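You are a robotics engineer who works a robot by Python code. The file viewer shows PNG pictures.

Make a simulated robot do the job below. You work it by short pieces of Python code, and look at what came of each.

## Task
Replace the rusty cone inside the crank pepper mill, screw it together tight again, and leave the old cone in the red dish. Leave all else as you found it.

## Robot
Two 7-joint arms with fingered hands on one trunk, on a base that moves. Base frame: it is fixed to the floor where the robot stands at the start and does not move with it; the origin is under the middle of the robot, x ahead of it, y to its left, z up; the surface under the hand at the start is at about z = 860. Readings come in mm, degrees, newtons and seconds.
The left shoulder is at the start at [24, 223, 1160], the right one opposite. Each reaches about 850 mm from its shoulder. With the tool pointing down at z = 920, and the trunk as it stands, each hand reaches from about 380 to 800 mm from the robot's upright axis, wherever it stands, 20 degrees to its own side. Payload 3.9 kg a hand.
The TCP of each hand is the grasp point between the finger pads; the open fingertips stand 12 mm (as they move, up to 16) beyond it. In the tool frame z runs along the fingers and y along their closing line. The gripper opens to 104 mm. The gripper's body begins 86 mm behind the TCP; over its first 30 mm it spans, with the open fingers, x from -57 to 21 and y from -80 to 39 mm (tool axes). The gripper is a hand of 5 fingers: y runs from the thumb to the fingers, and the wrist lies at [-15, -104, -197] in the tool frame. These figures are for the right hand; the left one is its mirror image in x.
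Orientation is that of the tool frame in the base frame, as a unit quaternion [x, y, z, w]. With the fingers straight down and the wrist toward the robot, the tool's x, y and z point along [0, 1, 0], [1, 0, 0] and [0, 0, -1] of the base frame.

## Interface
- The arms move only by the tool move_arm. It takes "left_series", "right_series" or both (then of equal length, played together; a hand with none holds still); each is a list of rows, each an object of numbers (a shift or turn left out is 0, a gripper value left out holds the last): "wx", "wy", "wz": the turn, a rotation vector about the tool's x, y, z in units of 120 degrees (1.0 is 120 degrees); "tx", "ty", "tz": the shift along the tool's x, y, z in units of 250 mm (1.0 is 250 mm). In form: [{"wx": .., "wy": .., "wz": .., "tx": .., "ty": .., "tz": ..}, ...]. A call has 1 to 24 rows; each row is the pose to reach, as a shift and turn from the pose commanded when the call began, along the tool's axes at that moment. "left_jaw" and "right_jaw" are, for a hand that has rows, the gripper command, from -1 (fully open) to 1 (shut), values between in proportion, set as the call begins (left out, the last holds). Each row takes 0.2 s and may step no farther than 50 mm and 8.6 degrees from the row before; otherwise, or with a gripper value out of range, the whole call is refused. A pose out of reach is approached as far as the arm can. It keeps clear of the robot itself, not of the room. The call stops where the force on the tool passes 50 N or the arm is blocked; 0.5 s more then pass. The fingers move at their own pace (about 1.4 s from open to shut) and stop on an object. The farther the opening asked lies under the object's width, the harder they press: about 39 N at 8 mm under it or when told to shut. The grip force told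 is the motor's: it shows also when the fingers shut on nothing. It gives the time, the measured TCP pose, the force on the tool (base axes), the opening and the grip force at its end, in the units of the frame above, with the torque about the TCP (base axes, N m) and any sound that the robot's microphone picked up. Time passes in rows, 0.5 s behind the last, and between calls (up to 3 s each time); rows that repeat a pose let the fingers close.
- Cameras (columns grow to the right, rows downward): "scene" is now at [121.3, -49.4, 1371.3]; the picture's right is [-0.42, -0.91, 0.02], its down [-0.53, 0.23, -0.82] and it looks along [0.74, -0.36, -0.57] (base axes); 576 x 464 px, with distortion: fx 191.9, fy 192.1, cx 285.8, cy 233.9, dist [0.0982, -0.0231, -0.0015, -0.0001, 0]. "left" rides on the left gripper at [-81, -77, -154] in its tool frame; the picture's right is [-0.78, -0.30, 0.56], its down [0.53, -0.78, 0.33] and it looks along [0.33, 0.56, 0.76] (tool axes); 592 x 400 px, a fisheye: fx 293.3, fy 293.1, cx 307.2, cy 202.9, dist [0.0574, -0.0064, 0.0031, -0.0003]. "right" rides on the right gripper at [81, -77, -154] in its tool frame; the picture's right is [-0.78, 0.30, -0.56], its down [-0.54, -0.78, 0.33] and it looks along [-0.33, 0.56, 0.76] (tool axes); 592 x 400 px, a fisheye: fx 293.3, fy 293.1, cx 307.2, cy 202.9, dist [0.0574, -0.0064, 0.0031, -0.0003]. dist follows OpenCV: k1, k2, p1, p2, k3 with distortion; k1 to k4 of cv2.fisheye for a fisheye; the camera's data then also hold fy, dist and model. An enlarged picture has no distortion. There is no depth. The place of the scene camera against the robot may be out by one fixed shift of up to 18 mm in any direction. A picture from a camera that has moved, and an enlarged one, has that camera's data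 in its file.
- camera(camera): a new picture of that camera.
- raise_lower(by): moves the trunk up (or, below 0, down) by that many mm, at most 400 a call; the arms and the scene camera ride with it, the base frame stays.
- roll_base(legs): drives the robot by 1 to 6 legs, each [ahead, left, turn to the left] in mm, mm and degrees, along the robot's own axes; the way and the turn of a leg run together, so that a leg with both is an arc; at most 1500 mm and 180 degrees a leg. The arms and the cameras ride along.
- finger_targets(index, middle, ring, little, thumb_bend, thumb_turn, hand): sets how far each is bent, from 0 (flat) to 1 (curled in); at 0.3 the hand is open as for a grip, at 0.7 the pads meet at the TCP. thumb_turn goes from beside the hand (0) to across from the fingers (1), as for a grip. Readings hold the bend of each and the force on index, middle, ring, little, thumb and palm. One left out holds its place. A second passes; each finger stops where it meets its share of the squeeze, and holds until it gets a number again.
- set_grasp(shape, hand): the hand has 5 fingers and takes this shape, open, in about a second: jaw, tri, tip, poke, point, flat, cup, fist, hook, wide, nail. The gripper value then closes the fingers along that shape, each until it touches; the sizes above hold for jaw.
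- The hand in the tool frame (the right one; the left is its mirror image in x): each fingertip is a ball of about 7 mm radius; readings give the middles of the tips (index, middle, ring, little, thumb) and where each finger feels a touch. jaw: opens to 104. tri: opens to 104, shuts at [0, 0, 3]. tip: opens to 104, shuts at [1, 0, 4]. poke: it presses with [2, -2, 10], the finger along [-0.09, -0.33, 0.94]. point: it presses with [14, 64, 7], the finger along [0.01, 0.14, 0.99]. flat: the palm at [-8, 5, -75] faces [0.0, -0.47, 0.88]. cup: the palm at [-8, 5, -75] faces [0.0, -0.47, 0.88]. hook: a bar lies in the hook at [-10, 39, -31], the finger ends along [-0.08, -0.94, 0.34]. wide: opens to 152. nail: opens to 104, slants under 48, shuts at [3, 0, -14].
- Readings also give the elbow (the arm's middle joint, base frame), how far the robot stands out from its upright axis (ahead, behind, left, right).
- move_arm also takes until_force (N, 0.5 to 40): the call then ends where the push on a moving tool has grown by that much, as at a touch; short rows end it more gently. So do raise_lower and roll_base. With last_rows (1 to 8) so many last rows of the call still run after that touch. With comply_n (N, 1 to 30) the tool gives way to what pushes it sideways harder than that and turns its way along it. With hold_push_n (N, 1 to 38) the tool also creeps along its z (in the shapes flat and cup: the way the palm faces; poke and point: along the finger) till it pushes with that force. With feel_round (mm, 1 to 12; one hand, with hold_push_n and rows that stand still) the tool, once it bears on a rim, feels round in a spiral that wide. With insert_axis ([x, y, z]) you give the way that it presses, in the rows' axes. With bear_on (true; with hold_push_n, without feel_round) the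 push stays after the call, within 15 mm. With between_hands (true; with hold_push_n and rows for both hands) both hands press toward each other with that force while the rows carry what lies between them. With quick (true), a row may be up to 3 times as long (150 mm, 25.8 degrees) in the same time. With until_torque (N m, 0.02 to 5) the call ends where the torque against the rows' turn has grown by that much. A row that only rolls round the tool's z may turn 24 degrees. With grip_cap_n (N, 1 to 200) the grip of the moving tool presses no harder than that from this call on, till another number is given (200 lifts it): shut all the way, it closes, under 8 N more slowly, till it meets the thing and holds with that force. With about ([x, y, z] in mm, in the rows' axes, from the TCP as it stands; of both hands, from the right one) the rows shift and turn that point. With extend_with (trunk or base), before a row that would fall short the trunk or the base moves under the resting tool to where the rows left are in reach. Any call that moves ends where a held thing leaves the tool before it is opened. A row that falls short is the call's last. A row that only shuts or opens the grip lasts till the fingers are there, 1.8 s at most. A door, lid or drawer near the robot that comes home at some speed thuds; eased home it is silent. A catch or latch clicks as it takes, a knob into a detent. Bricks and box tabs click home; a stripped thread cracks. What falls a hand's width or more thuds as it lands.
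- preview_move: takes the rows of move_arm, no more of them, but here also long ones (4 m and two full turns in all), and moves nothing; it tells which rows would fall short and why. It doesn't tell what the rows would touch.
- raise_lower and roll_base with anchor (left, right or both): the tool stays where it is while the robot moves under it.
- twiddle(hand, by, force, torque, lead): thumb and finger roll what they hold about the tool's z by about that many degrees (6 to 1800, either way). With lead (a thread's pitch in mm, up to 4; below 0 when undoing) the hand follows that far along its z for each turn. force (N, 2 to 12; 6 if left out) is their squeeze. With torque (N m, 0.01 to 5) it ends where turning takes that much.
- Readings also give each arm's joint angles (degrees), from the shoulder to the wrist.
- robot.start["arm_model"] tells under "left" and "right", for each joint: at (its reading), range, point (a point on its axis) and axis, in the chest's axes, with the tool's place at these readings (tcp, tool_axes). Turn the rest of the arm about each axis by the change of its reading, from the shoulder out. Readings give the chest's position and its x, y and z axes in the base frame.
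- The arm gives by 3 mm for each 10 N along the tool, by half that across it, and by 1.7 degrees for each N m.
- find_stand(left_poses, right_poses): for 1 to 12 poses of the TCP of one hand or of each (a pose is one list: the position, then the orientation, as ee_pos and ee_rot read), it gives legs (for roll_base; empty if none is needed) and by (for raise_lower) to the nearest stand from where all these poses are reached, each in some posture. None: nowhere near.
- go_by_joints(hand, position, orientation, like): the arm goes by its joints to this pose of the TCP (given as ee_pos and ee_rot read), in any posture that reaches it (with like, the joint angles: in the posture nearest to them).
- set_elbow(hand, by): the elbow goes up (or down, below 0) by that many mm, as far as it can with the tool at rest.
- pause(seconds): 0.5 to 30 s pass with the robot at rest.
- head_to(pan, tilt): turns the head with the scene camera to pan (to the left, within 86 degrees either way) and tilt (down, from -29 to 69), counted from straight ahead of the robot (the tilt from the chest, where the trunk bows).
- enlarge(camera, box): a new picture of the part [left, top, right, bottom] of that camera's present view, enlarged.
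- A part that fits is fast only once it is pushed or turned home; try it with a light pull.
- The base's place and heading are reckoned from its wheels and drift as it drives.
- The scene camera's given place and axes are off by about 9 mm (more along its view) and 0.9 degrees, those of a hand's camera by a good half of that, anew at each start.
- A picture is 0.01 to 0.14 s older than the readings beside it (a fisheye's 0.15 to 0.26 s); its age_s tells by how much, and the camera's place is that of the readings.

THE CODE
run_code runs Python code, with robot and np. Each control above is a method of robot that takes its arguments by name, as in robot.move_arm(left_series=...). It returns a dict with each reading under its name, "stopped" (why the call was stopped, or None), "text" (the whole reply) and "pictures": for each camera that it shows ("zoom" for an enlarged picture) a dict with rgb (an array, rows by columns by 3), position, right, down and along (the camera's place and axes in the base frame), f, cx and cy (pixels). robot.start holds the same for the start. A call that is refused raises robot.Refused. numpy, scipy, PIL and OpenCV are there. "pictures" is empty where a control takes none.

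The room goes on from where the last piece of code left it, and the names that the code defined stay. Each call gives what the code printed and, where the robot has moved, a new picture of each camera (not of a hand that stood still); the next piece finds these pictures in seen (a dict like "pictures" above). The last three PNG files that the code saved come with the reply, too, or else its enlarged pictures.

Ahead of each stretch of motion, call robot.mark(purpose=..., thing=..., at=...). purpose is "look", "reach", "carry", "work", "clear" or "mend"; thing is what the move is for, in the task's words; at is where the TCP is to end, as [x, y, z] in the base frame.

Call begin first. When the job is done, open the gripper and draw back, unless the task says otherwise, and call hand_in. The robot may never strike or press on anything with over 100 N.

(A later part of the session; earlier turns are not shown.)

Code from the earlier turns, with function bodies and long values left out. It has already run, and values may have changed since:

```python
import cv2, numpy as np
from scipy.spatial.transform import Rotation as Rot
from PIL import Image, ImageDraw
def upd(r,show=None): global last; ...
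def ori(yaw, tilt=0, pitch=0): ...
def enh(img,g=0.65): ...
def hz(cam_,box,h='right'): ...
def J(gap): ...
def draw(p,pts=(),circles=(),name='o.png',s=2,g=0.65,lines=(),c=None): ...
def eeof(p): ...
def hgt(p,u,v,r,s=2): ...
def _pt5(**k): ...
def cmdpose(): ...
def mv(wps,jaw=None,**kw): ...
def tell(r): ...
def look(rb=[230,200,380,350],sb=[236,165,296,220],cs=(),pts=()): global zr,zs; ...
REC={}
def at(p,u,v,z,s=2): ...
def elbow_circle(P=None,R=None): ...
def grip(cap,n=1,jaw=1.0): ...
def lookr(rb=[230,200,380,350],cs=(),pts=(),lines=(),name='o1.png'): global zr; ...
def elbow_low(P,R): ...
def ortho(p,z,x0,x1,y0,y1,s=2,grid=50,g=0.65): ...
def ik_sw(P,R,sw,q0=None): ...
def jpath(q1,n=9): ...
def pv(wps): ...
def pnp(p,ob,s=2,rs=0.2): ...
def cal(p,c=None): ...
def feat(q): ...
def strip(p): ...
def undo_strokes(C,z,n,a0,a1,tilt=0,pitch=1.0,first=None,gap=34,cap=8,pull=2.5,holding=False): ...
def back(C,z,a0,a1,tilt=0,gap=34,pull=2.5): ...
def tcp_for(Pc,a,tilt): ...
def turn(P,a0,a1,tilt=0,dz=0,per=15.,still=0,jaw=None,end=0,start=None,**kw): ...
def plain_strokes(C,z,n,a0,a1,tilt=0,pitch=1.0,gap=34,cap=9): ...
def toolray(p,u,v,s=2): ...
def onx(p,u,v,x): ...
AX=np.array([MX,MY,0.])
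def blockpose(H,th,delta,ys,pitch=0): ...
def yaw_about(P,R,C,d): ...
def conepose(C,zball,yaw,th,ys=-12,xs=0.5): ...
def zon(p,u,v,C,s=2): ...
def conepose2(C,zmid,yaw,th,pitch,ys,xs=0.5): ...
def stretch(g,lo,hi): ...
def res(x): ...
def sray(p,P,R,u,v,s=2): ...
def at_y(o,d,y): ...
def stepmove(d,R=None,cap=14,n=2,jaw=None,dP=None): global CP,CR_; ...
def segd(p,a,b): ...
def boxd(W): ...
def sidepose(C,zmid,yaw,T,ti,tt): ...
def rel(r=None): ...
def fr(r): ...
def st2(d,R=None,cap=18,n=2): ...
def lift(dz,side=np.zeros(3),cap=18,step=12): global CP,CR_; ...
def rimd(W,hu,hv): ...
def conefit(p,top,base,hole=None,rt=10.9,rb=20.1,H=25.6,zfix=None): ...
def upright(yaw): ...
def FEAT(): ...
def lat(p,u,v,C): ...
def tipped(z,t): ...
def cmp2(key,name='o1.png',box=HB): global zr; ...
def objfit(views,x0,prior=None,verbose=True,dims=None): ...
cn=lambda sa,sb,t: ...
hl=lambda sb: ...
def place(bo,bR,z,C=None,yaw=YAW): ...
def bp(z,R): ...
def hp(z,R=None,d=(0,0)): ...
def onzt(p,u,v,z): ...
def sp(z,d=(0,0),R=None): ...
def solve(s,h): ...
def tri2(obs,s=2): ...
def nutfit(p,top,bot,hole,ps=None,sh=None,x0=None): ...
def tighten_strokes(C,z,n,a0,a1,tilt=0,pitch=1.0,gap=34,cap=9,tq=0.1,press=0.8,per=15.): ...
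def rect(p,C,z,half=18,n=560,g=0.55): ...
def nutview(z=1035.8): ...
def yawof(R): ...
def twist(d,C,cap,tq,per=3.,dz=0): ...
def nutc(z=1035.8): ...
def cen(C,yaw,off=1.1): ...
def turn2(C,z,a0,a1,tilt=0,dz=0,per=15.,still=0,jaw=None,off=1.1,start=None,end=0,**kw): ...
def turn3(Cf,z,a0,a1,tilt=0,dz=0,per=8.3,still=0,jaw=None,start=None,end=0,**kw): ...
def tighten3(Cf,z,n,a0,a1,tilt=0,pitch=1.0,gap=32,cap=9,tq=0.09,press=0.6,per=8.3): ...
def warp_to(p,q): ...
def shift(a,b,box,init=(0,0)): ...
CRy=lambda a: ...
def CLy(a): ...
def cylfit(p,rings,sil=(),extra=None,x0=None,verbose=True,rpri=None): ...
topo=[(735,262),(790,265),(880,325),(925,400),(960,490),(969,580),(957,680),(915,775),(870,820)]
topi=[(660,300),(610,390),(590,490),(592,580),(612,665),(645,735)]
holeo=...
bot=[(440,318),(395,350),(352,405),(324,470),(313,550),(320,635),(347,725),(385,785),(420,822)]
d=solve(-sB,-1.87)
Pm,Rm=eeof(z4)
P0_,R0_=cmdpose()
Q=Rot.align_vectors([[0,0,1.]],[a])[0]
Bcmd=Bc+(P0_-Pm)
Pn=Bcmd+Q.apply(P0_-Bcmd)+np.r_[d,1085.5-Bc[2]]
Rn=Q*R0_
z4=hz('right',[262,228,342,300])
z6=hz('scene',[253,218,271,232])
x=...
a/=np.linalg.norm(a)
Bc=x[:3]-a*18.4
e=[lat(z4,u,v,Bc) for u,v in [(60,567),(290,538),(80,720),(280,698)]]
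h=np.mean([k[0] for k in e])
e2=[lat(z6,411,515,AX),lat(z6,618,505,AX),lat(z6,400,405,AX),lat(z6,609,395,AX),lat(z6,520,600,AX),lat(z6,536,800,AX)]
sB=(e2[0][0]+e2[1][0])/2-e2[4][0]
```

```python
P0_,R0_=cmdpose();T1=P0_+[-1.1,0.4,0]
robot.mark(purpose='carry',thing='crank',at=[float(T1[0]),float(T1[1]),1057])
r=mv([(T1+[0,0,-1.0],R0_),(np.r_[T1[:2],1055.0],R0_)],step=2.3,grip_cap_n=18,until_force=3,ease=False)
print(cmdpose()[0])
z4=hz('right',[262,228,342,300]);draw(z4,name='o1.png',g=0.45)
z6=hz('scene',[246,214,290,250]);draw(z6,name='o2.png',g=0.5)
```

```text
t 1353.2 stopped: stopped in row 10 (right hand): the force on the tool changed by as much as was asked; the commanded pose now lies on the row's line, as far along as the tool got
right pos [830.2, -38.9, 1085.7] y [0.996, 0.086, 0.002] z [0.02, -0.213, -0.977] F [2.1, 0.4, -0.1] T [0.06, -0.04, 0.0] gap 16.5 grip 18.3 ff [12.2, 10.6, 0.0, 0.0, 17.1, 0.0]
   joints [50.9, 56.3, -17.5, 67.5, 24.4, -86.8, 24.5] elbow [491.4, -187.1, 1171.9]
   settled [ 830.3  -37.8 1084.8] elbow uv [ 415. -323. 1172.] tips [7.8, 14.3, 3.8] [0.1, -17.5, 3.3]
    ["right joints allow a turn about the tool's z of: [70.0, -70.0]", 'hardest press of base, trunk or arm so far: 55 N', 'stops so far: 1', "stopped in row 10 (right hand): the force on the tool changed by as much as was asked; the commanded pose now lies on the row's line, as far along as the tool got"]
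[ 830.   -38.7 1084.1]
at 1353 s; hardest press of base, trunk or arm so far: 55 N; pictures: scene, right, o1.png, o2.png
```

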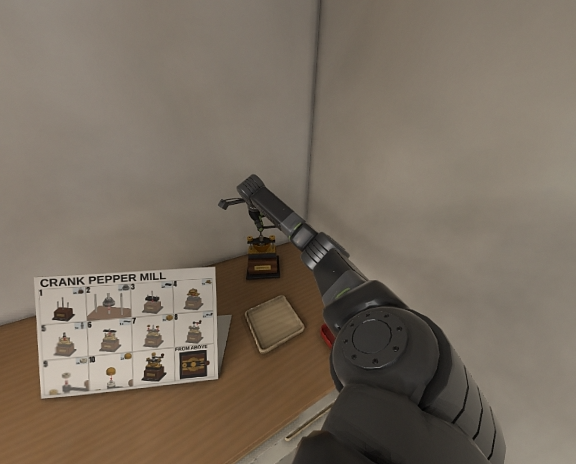

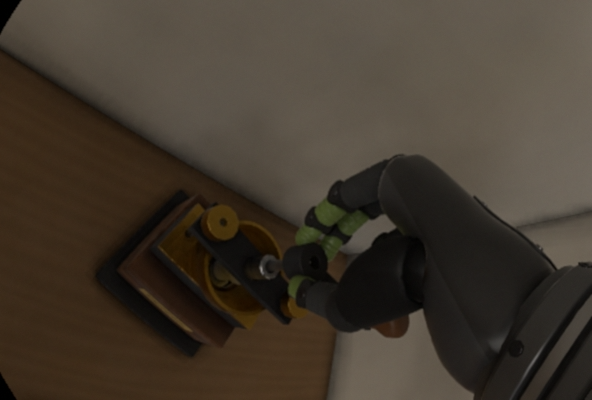

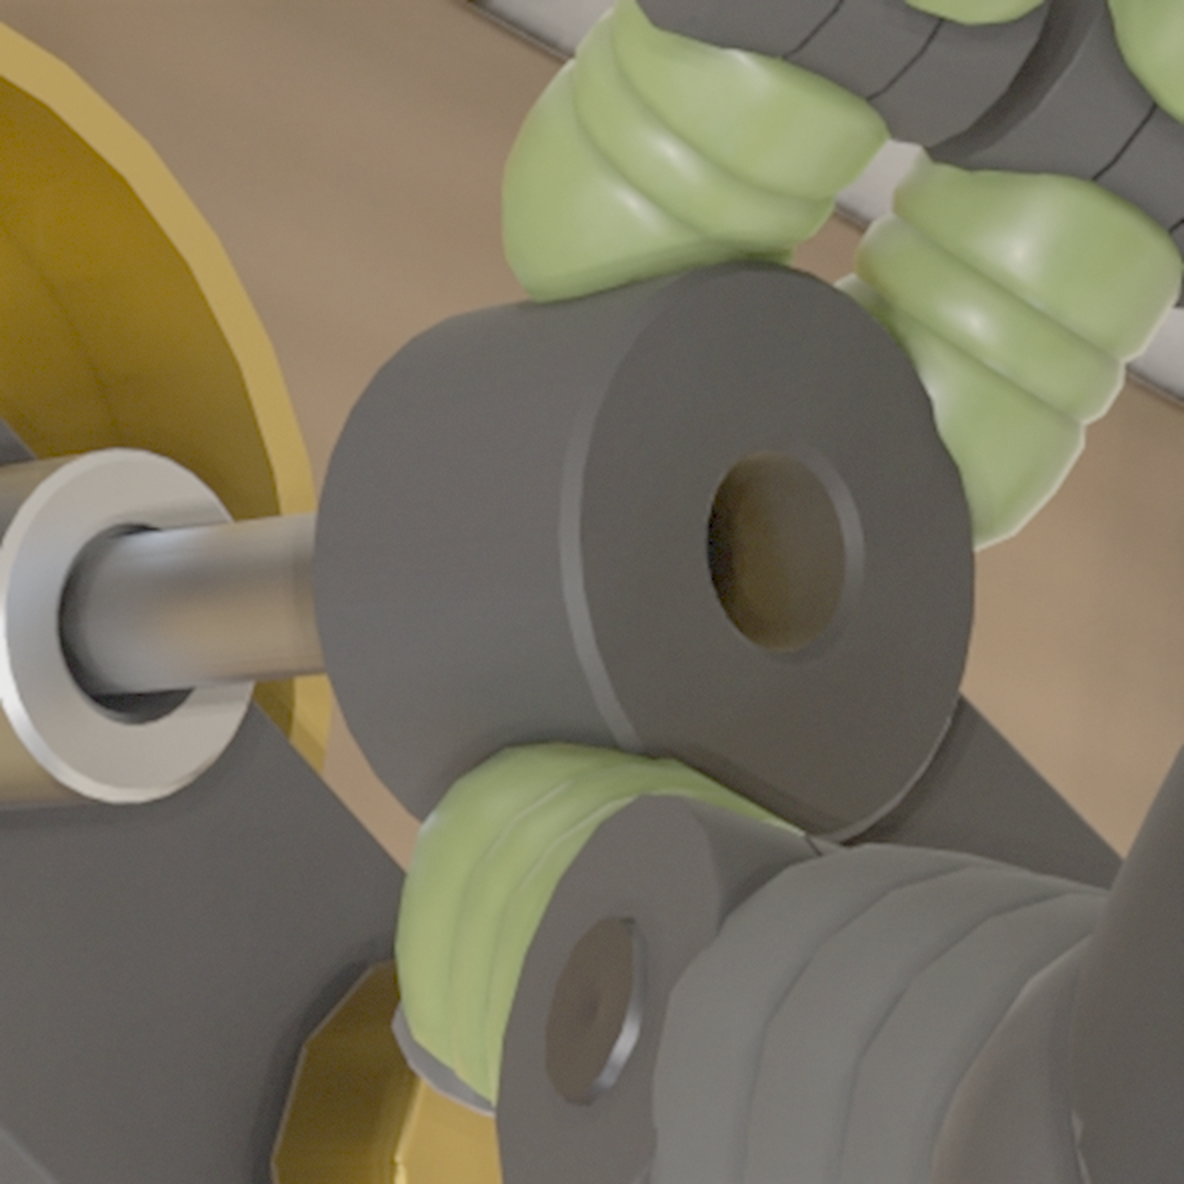

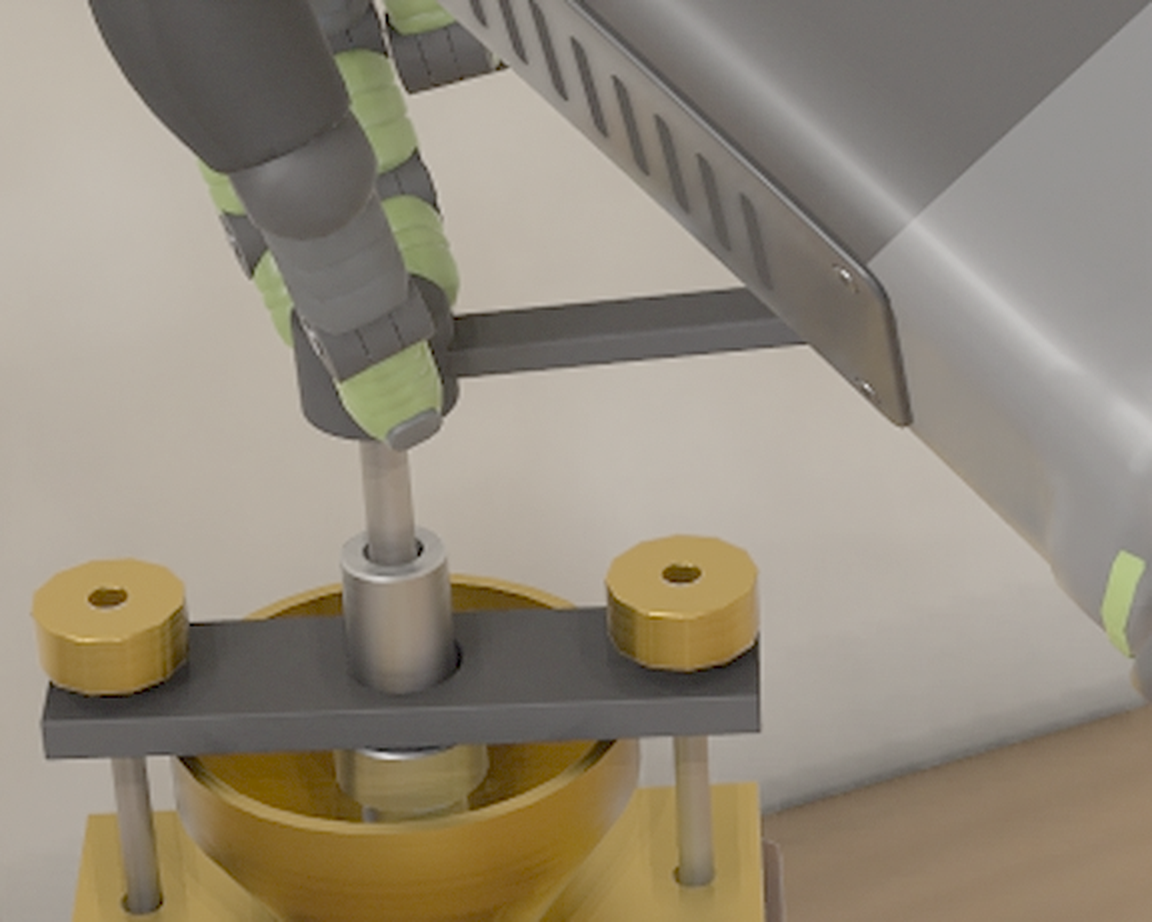

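```python
P0_,R0_=cmdpose();T1=P0_+[1.1,0.1,0]
r=mv([(P0_+[0.6,0,1.5],R0_),(T1+[0,0,1.5],R0_),(T1+[0,0,-0.5],R0_),(np.r_[T1[:2],1055.0],R0_)],step=2.0,grip_cap_n=18,until_force=4,ease=False)
print(cmdpose()[0])
z4=hz('right',[262,228,342,300]);draw(z4,name='o1.png',g=0.45)
z6=hz('scene',[246,214,290,250]);draw(z6,name='o2.png',g=0.5)
```

```text
t 1354.7 stopped: stopped in row 5 (right hand): the force on the tool changed by as much as was asked; the commanded pose now lies on the row's line, as far along as the tool got
right pos [830.8, -37.5, 1084.4] y [0.996, 0.085, 0.001] z [0.019, -0.215, -0.977] F [0.0, -1.4, 0.2] T [0.04, 0.0, -0.01] gap 15.7 grip 17.9 ff [12.2, 13.1, 0.0, 0.1, 17.6, 0.1]
   joints [51.4, 56.0, -17.7, 66.8, 24.1, -86.6, 24.3] elbow [491.1, -182.0, 1169.9]
   settled [ 831.9  -38.6 1085. ] elbow uv [ 416. -318. 1170.] tips [7.4, 15.8, 2.7] [-0.5, -17.2, 2.5]
    ["right joints allow a turn about the tool's z of: [70.0, -70.0]", 'hardest press of base, trunk or arm so far: 55 N', 'stops so far: 1', "stopped in row 5 (right hand): the force on the tool changed by as much as was asked; the commanded pose now lies on the row's line, as far along as the tool got"]
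[ 830.8  -38.5 1083.9]
at 1355 s; hardest press of base, trunk or arm so far: 55 N; pictures: scene, o1.png, o2.png
```

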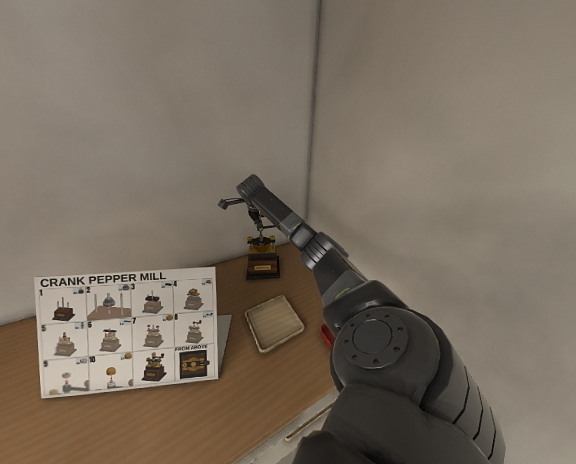

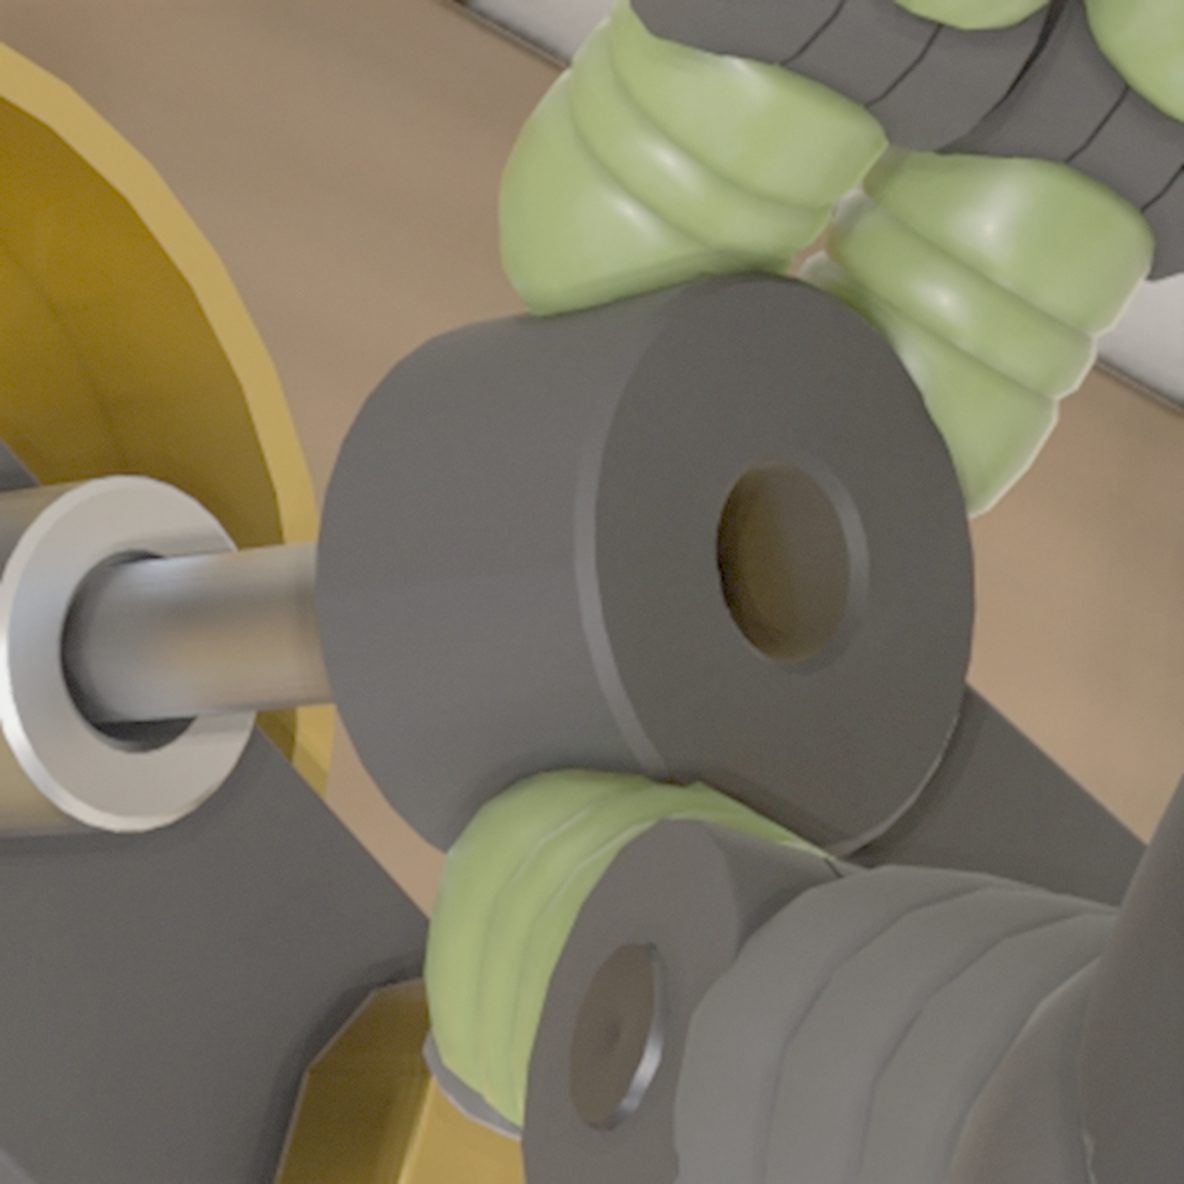

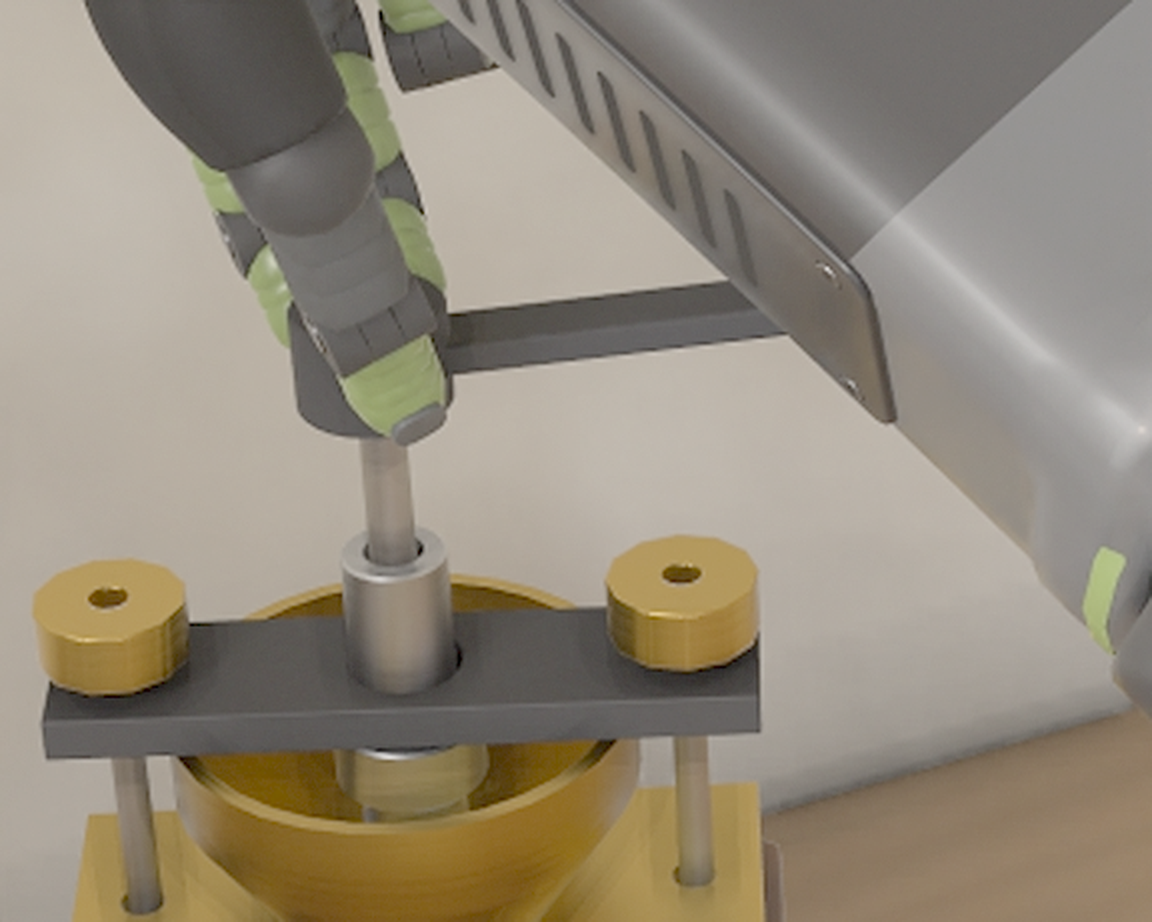

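```python
topo2=[(740,276),(795,279),(885,340),(930,410),(965,500),(974,590),(962,690),(920,785),(875,832)]
topi2=[(668,312),(618,400),(597,500),(599,590),(620,680),(665,765)]
holeo2=[(718,545),(728,490),(752,466),(783,452),(822,466),(855,510),(868,565),(859,628),(832,661),(797,672),(762,654),(732,608)]
bot2=[(445,335),(400,362),(357,418),(330,485),(318,565),(325,650),(352,738),(392,800),(440,848)]
x=cylfit(z4,[(13.0,0.4,topo2),(12.3,0,topi2),(5.0,0,holeo2),(13.0,18.0,bot2)],sil=[(z4,13.0,[(485,323),(525,315),(590,307),(650,292)])],x0=[831,-38,1089],extra=lambda x:[(x[2]-1089.2)/1.0],rpri=0.3)
a=np.array([x[3],x[4],1.]);a/=np.linalg.norm(a);Bc=x[:3]-a*18.4;print('bottom',Bc)
e=[lat(z4,u,v,Bc) for u,v in [(170,559),(315,542),(190,717),(330,701)]];print(e);h=np.mean([k[0] for k in e])
z7=hz('scene',[253,221,271,235]);draw(z7,name='o2.png',g=0.45)
print(h)
```

```text
top [832.0, -39.16, 1089.01] axis lean deg (x,y) [1.0, 0.1] d [-0.31, -0.15, 0.39, -0.1, -0.12] rms 0.084
bottom [ 831.7  -39.2 1070.6]
[(3.64, [0.77, 0.64, -0.0]), (3.6, [0.77, 0.64, -0.0]), (-4.42, [0.81, 0.59, -0.0]), (-4.2, [0.81, 0.59, -0.0])]
-0.345
at 1355 s; hardest press of base, trunk or arm so far: 55 N; pictures: o2.png
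```

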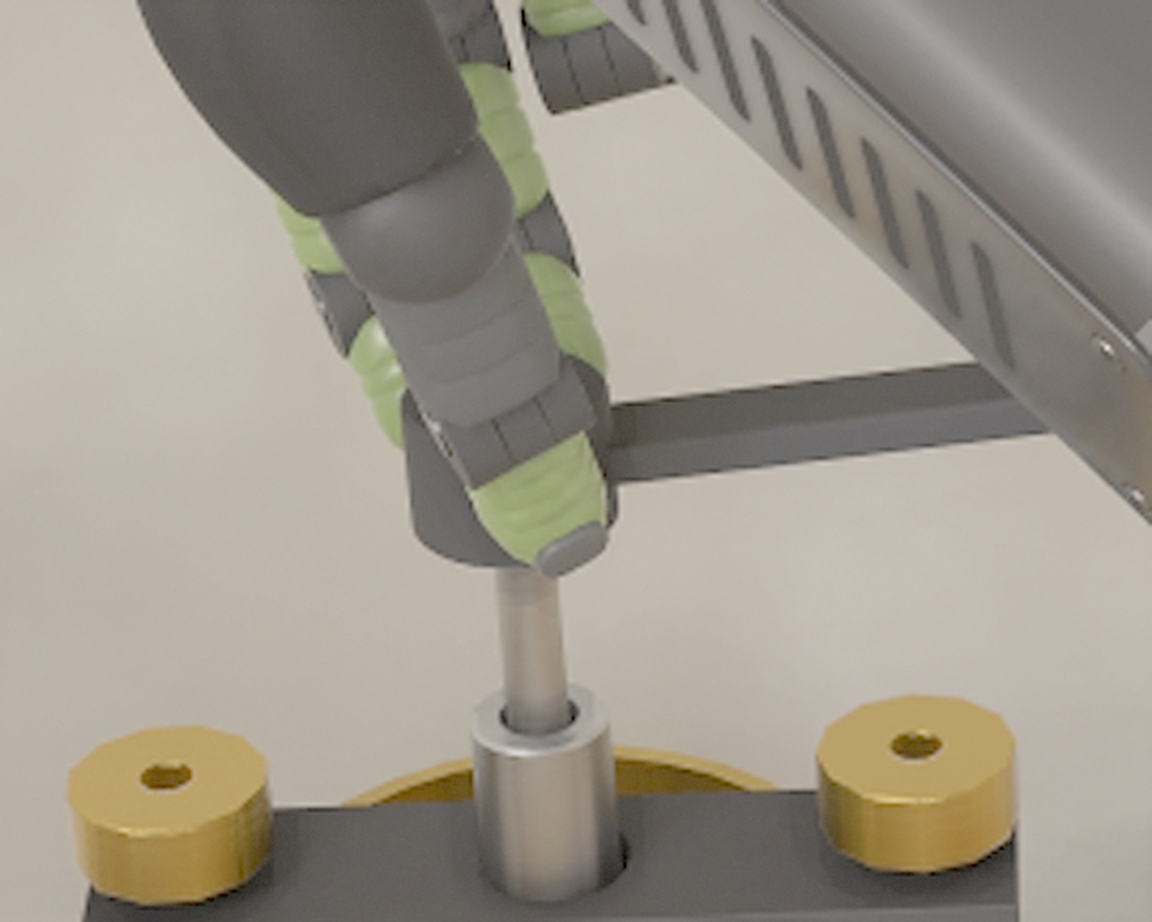

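```python
P0_,R0_=cmdpose();T1=P0_+[0.1,-1.2,0]
r=mv([(P0_+[0,-0.6,1.5],R0_),(T1+[0,0,1.5],R0_),(T1+[0,0,-0.5],R0_),(np.r_[T1[:2],1055.0],R0_)],step=2.0,grip_cap_n=18,until_force=4,ease=False)
print(cmdpose()[0])
z4=hz('right',[262,228,342,300]);draw(z4,name='o1.png',g=0.45)
z7=hz('scene',[253,221,271,235]);draw(z7,name='o2.png',g=0.45)
```

```text
t 1358.7 stopped: None
right pos [830.3, -39.1, 1056.6] y [0.996, 0.086, 0.002] z [0.02, -0.213, -0.977] F [-0.1, 0.6, 1.3] T [0.03, 0.01, -0.03] gap 15.3 grip 17.2 ff [11.0, 11.4, 0.0, 0.0, 16.9, 0.0]
   joints [47.2, 55.8, -16.8, 67.0, 24.2, -83.6, 26.0] elbow [487.0, -186.3, 1159.0]
   settled [ 832.6  -38.4 1055. ] elbow uv [ 411. -321. 1159.] tips [8.0, 14.2, 4.0] [1.1, -16.5, 3.4]
    ["right joints allow a turn about the tool's z of: [70.0, -70.0]", 'hardest press of base, trunk or arm so far: 55 N', 'stops so far: 1']
[ 831.   -39.8 1055.2]
at 1359 s; hardest press of base, trunk or arm so far: 55 N; pictures: scene, right, o1.png, o2.png
```

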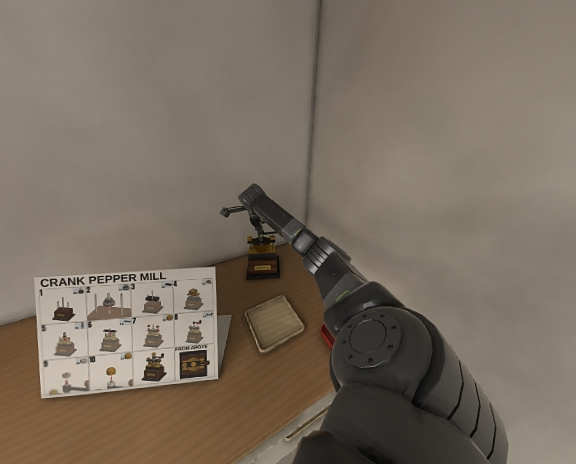

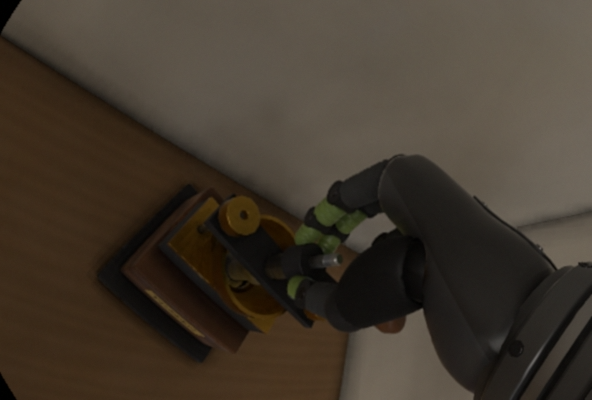

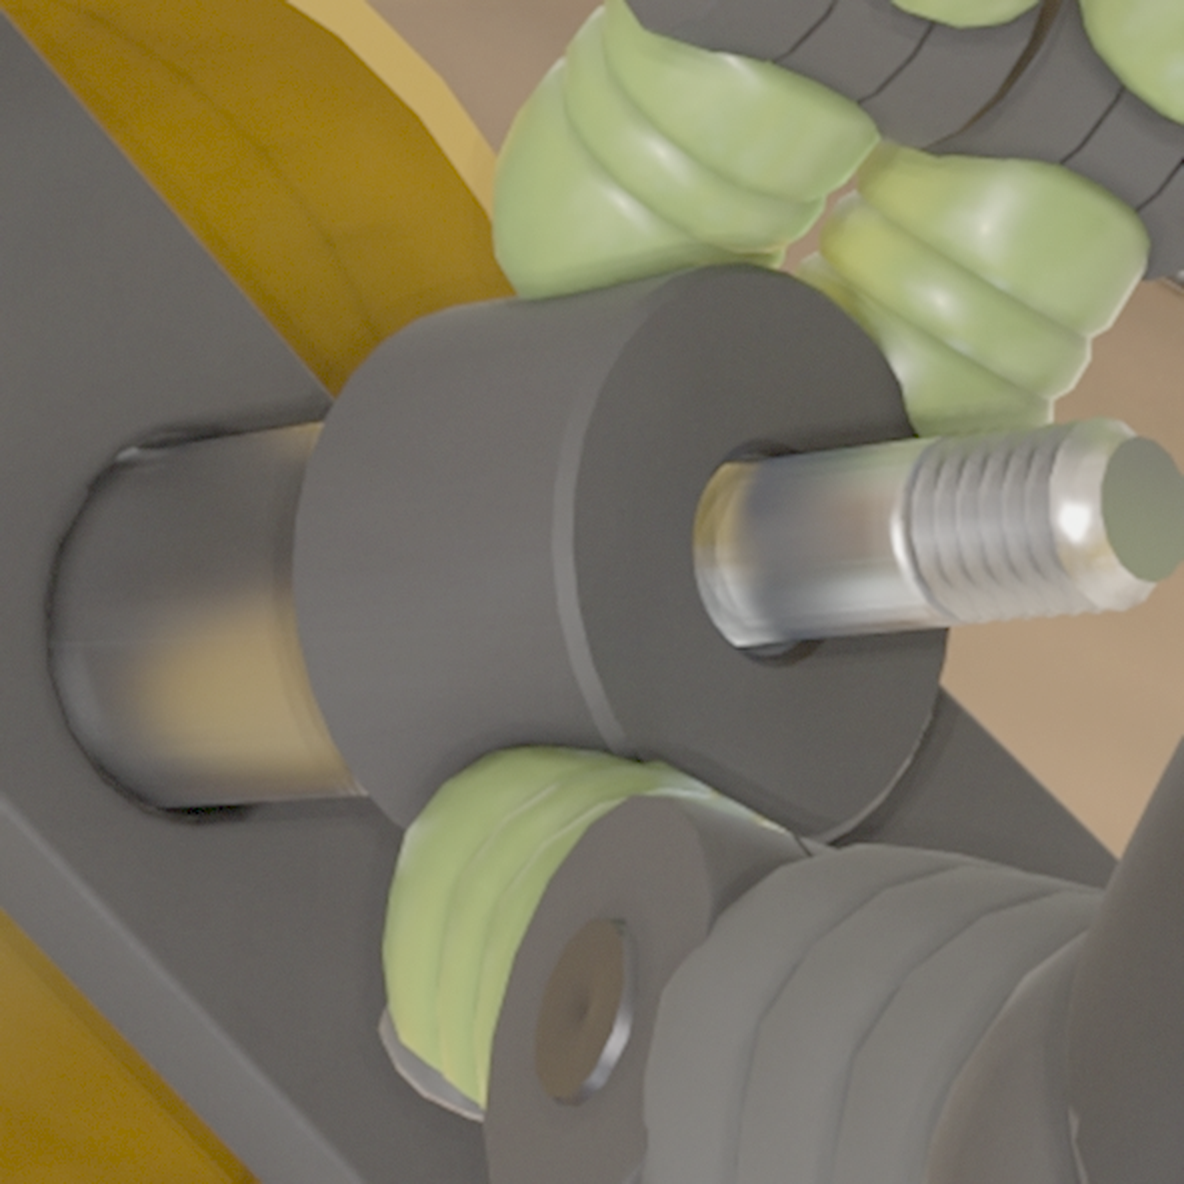

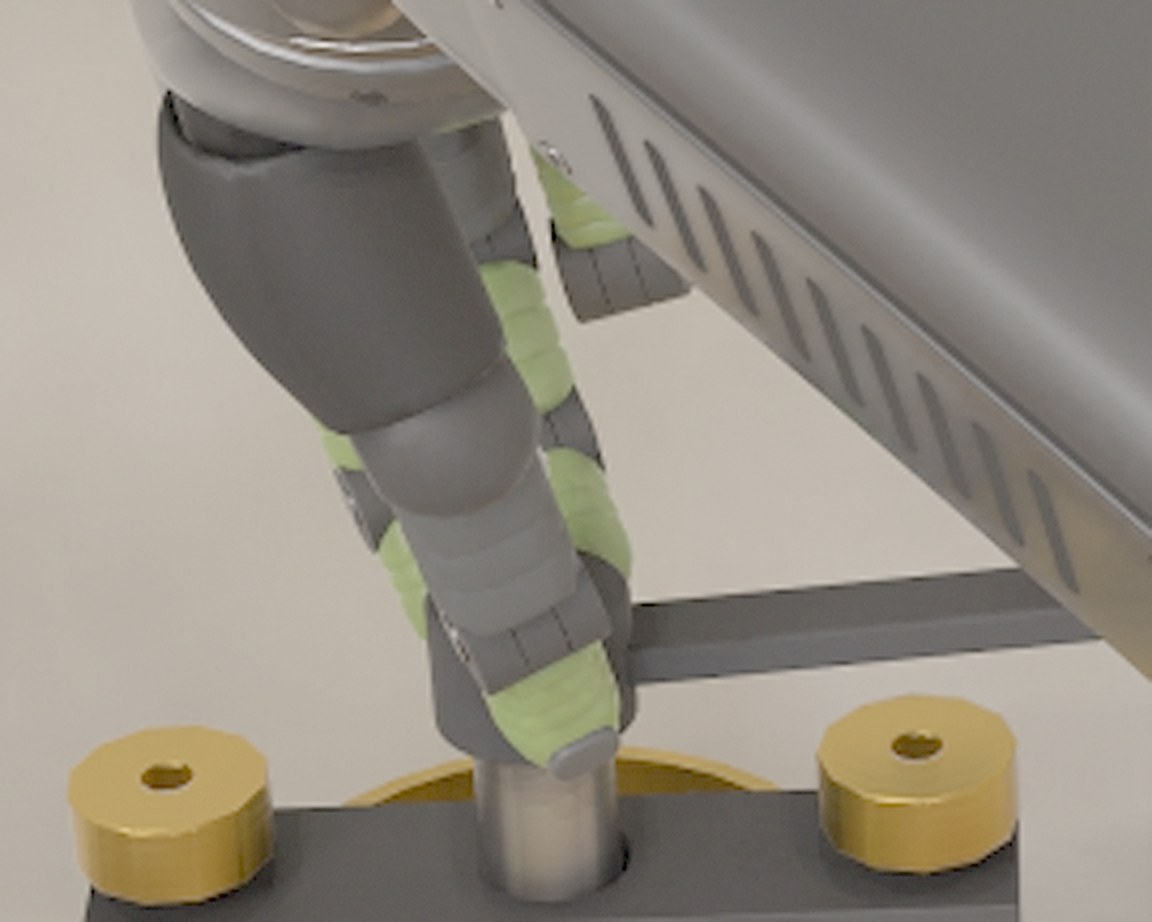

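```python
ks=['spacer_on','spacer_hover','spacer_tab','spacer_open','cap_off','cap_tab','cap_open'];ims=[]
for k in ks:
    e=REC[k];P,R=e['cmd'] if 'cmd' in e else (None,None)
    print(k,list(e.keys()),P,None if R is None else ('yaw',round(yawof(R),1),'z',np.round(R.as_matrix()[:,2],2).tolist()))
    ims.append(Image.fromarray(enh(e['z']['rgb'],0.6)).resize((480,480),Image.LANCZOS))
W=Image.new('RGB',(1920,960))
for i,im in enumerate(ims): W.paste(im,(i%4*480,i//4*480))
W.save('o1.png')
zc=hz('right',[340,340,420,400]);draw(zc,name='o2.png',g=0.7,pts=[[652,-313,871.5],[719.5,-298,883]])
```

```text
spacer_on ['cmd', 'z'] [ 832.1  -38.1 1071.4] ('yaw', 20.0, 'z', [0.0, 0.0, -1.0])
spacer_hover ['cmd', 'z'] [ 832.4  -38.3 1097.6] ('yaw', 20.0, 'z', [0.0, 0.0, -1.0])
spacer_tab ['cmd', 'z'] [ 652.  -312.9  871.4] ('yaw', 15.0, 'z', [-0.0, 0.0, -1.0])
spacer_open ['cmd', 'z'] [ 651.9 -312.7  872.2] ('yaw', 15.0, 'z', [0.0, 0.0, -1.0])
cap_off ['P', 'z', 's'] None None
cap_tab ['P', 'z', 'cmd'] [ 720.  -298.7  872.3] ('yaw', 10.0, 'z', [0.0, -0.0, -1.0])
cap_open ['P', 'z'] None None
at 1359 s; hardest press of base, trunk or arm so far: 55 N; pictures: o1.png, o2.png
```

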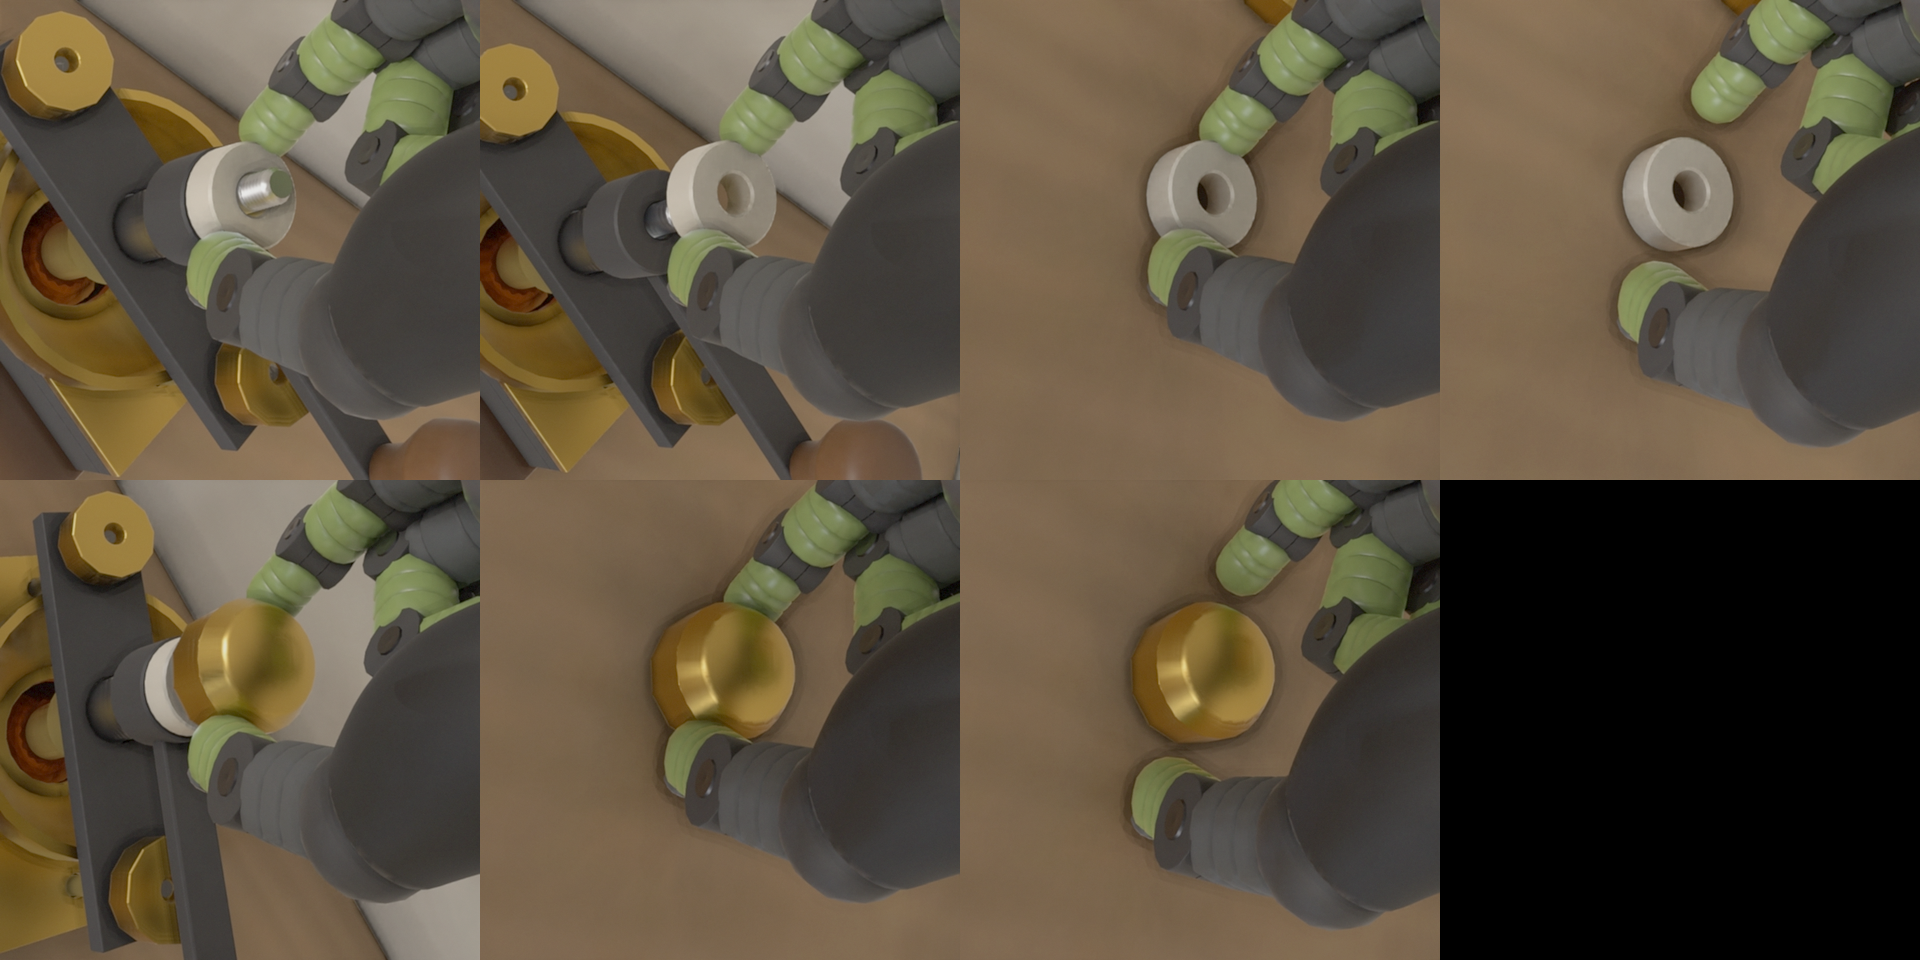

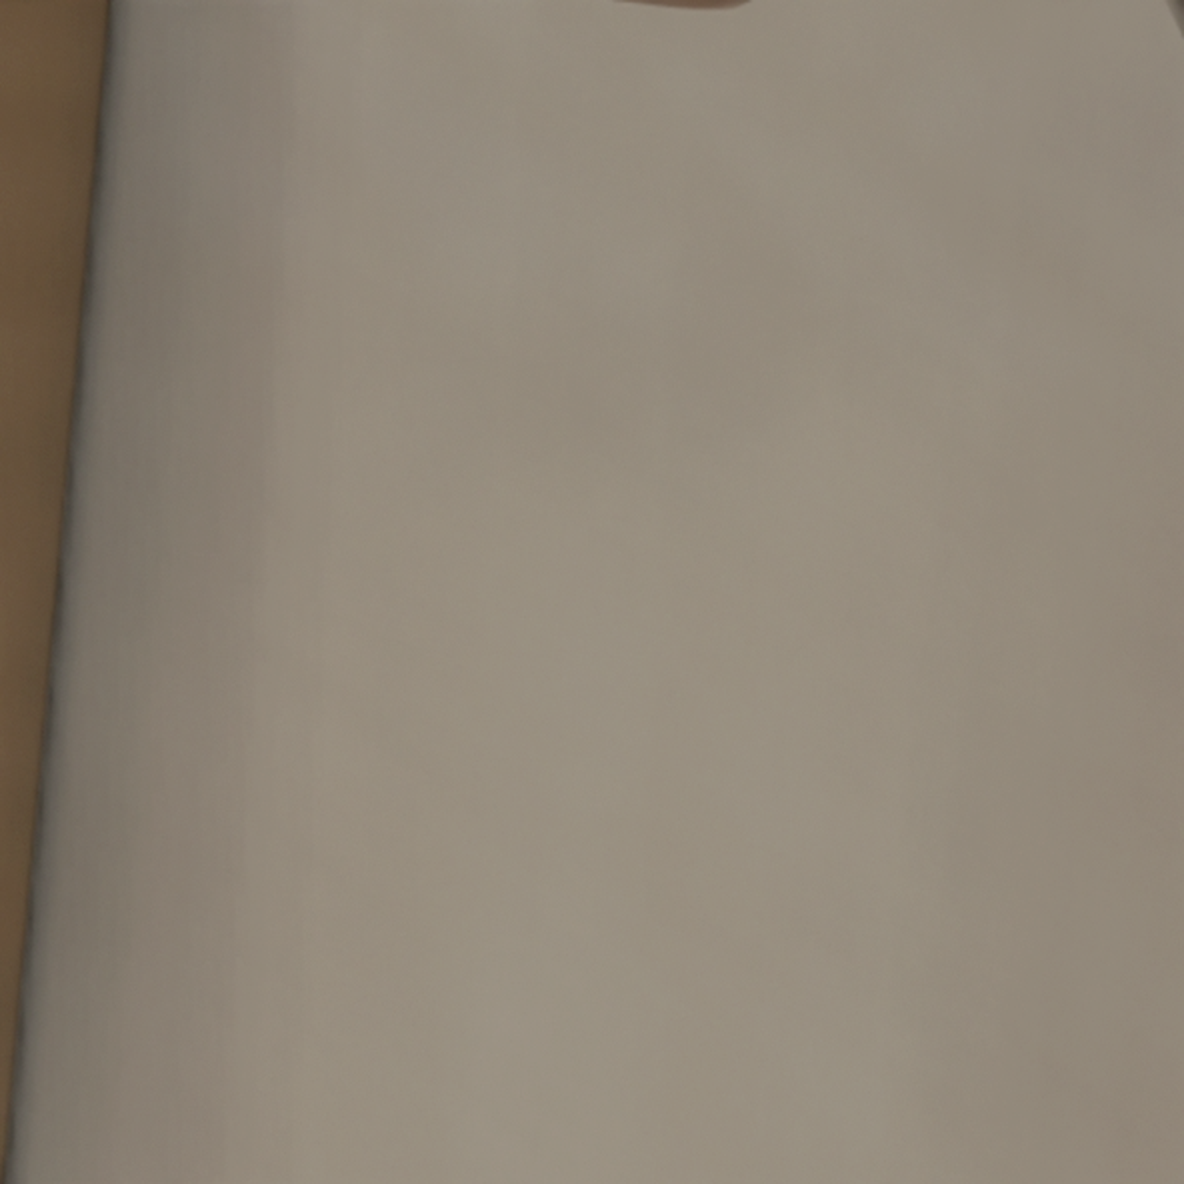

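```python
for P in ([700,-200,1080],[655,-305,980],[652,-313,874],[719.5,-298,874]): print(P,elbow_low(P,ori(15)))
robot.mark(purpose='clear',thing='crank',at=[800,-45,1115])
r=upd(robot.move_arm(right_series=[dict(tx=0.)],right_jaw=J(38),grip_cap_n=18))
P0_,R0_=cmdpose();R15=ori(15)
robot.mark(purpose='reach',thing='spacer',at=[652,-313,873.5])
wp=[(P0_+[0,0,20],R0_),(P0_+[0,0,46],R0_),(np.array([805,-42,1120.]),ori(7,-9)),(np.array([745,-90,1118.]),ori(10,-4)),(np.array([685,-220,1060.]),ori(13)),(np.array([656,-300,985.]),R15)]
pv(wp);r=mv(wp,step=26,grip_cap_n=200)
z6=hz('scene',[240,208,296,254]);draw(z6,name='o2.png',g=0.6)
lookr([200,200,380,380],cs=[([652,-313,871.5],11.8),([719.5,-298,873.3],15)])
```

```text
[700, -200, 1080] ('L', 432, 'lowest', array([ 414.5, -190.2, 1045.4]), array([ 341., -303., 1045.]), 'min v', -497)
[655, -305, 980] ('L', 442, 'lowest', array([ 345.2, -221.4, 1001.5]), array([ 265., -313., 1001.]), 'min v', -505)
[652, -313, 874] ('L', 478, 'lowest', array([ 309.3, -203.6,  978.3]), array([ 236., -285.,  978.]), 'min v', -502)
[719.5, -298, 874] ('L', 525, 'lowest', array([ 356.5, -210.6, 1004.9]), array([ 279., -306., 1005.]), 'min v', -488)
every row is in reach
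t 1365.1 stopped: None
right pos [655.6, -298.4, 985.7] y [0.966, 0.258, -0.004] z [-0.004, 0.001, -1.0] F [-0.3, 0.8, 0.5] T [0.04, -0.02, 0.0] gap 37.2 grip 0.0 ff [0.1, 0.0, 0.0, 0.0, 0.1, 0.1]
   joints [-22.0, 37.4, 69.9, 99.5, 47.6, -85.0, -11.4] elbow [293.1, -334.0, 1039.2]
   settled [ 655.9 -297.9  985. ] elbow uv [ 183. -405. 1039.] tips [8.8, 25.4, 4.4] [-0.6, -26.5, 2.5]
    ["right joints allow a turn about the tool's z of: [220.0, -130.0]", 'hardest press of base, trunk or arm so far: 55 N', 'stops so far: 1']
at 1365 s; hardest press of base, trunk or arm so far: 55 N; pictures: scene, right, o2.png, o1.png
```

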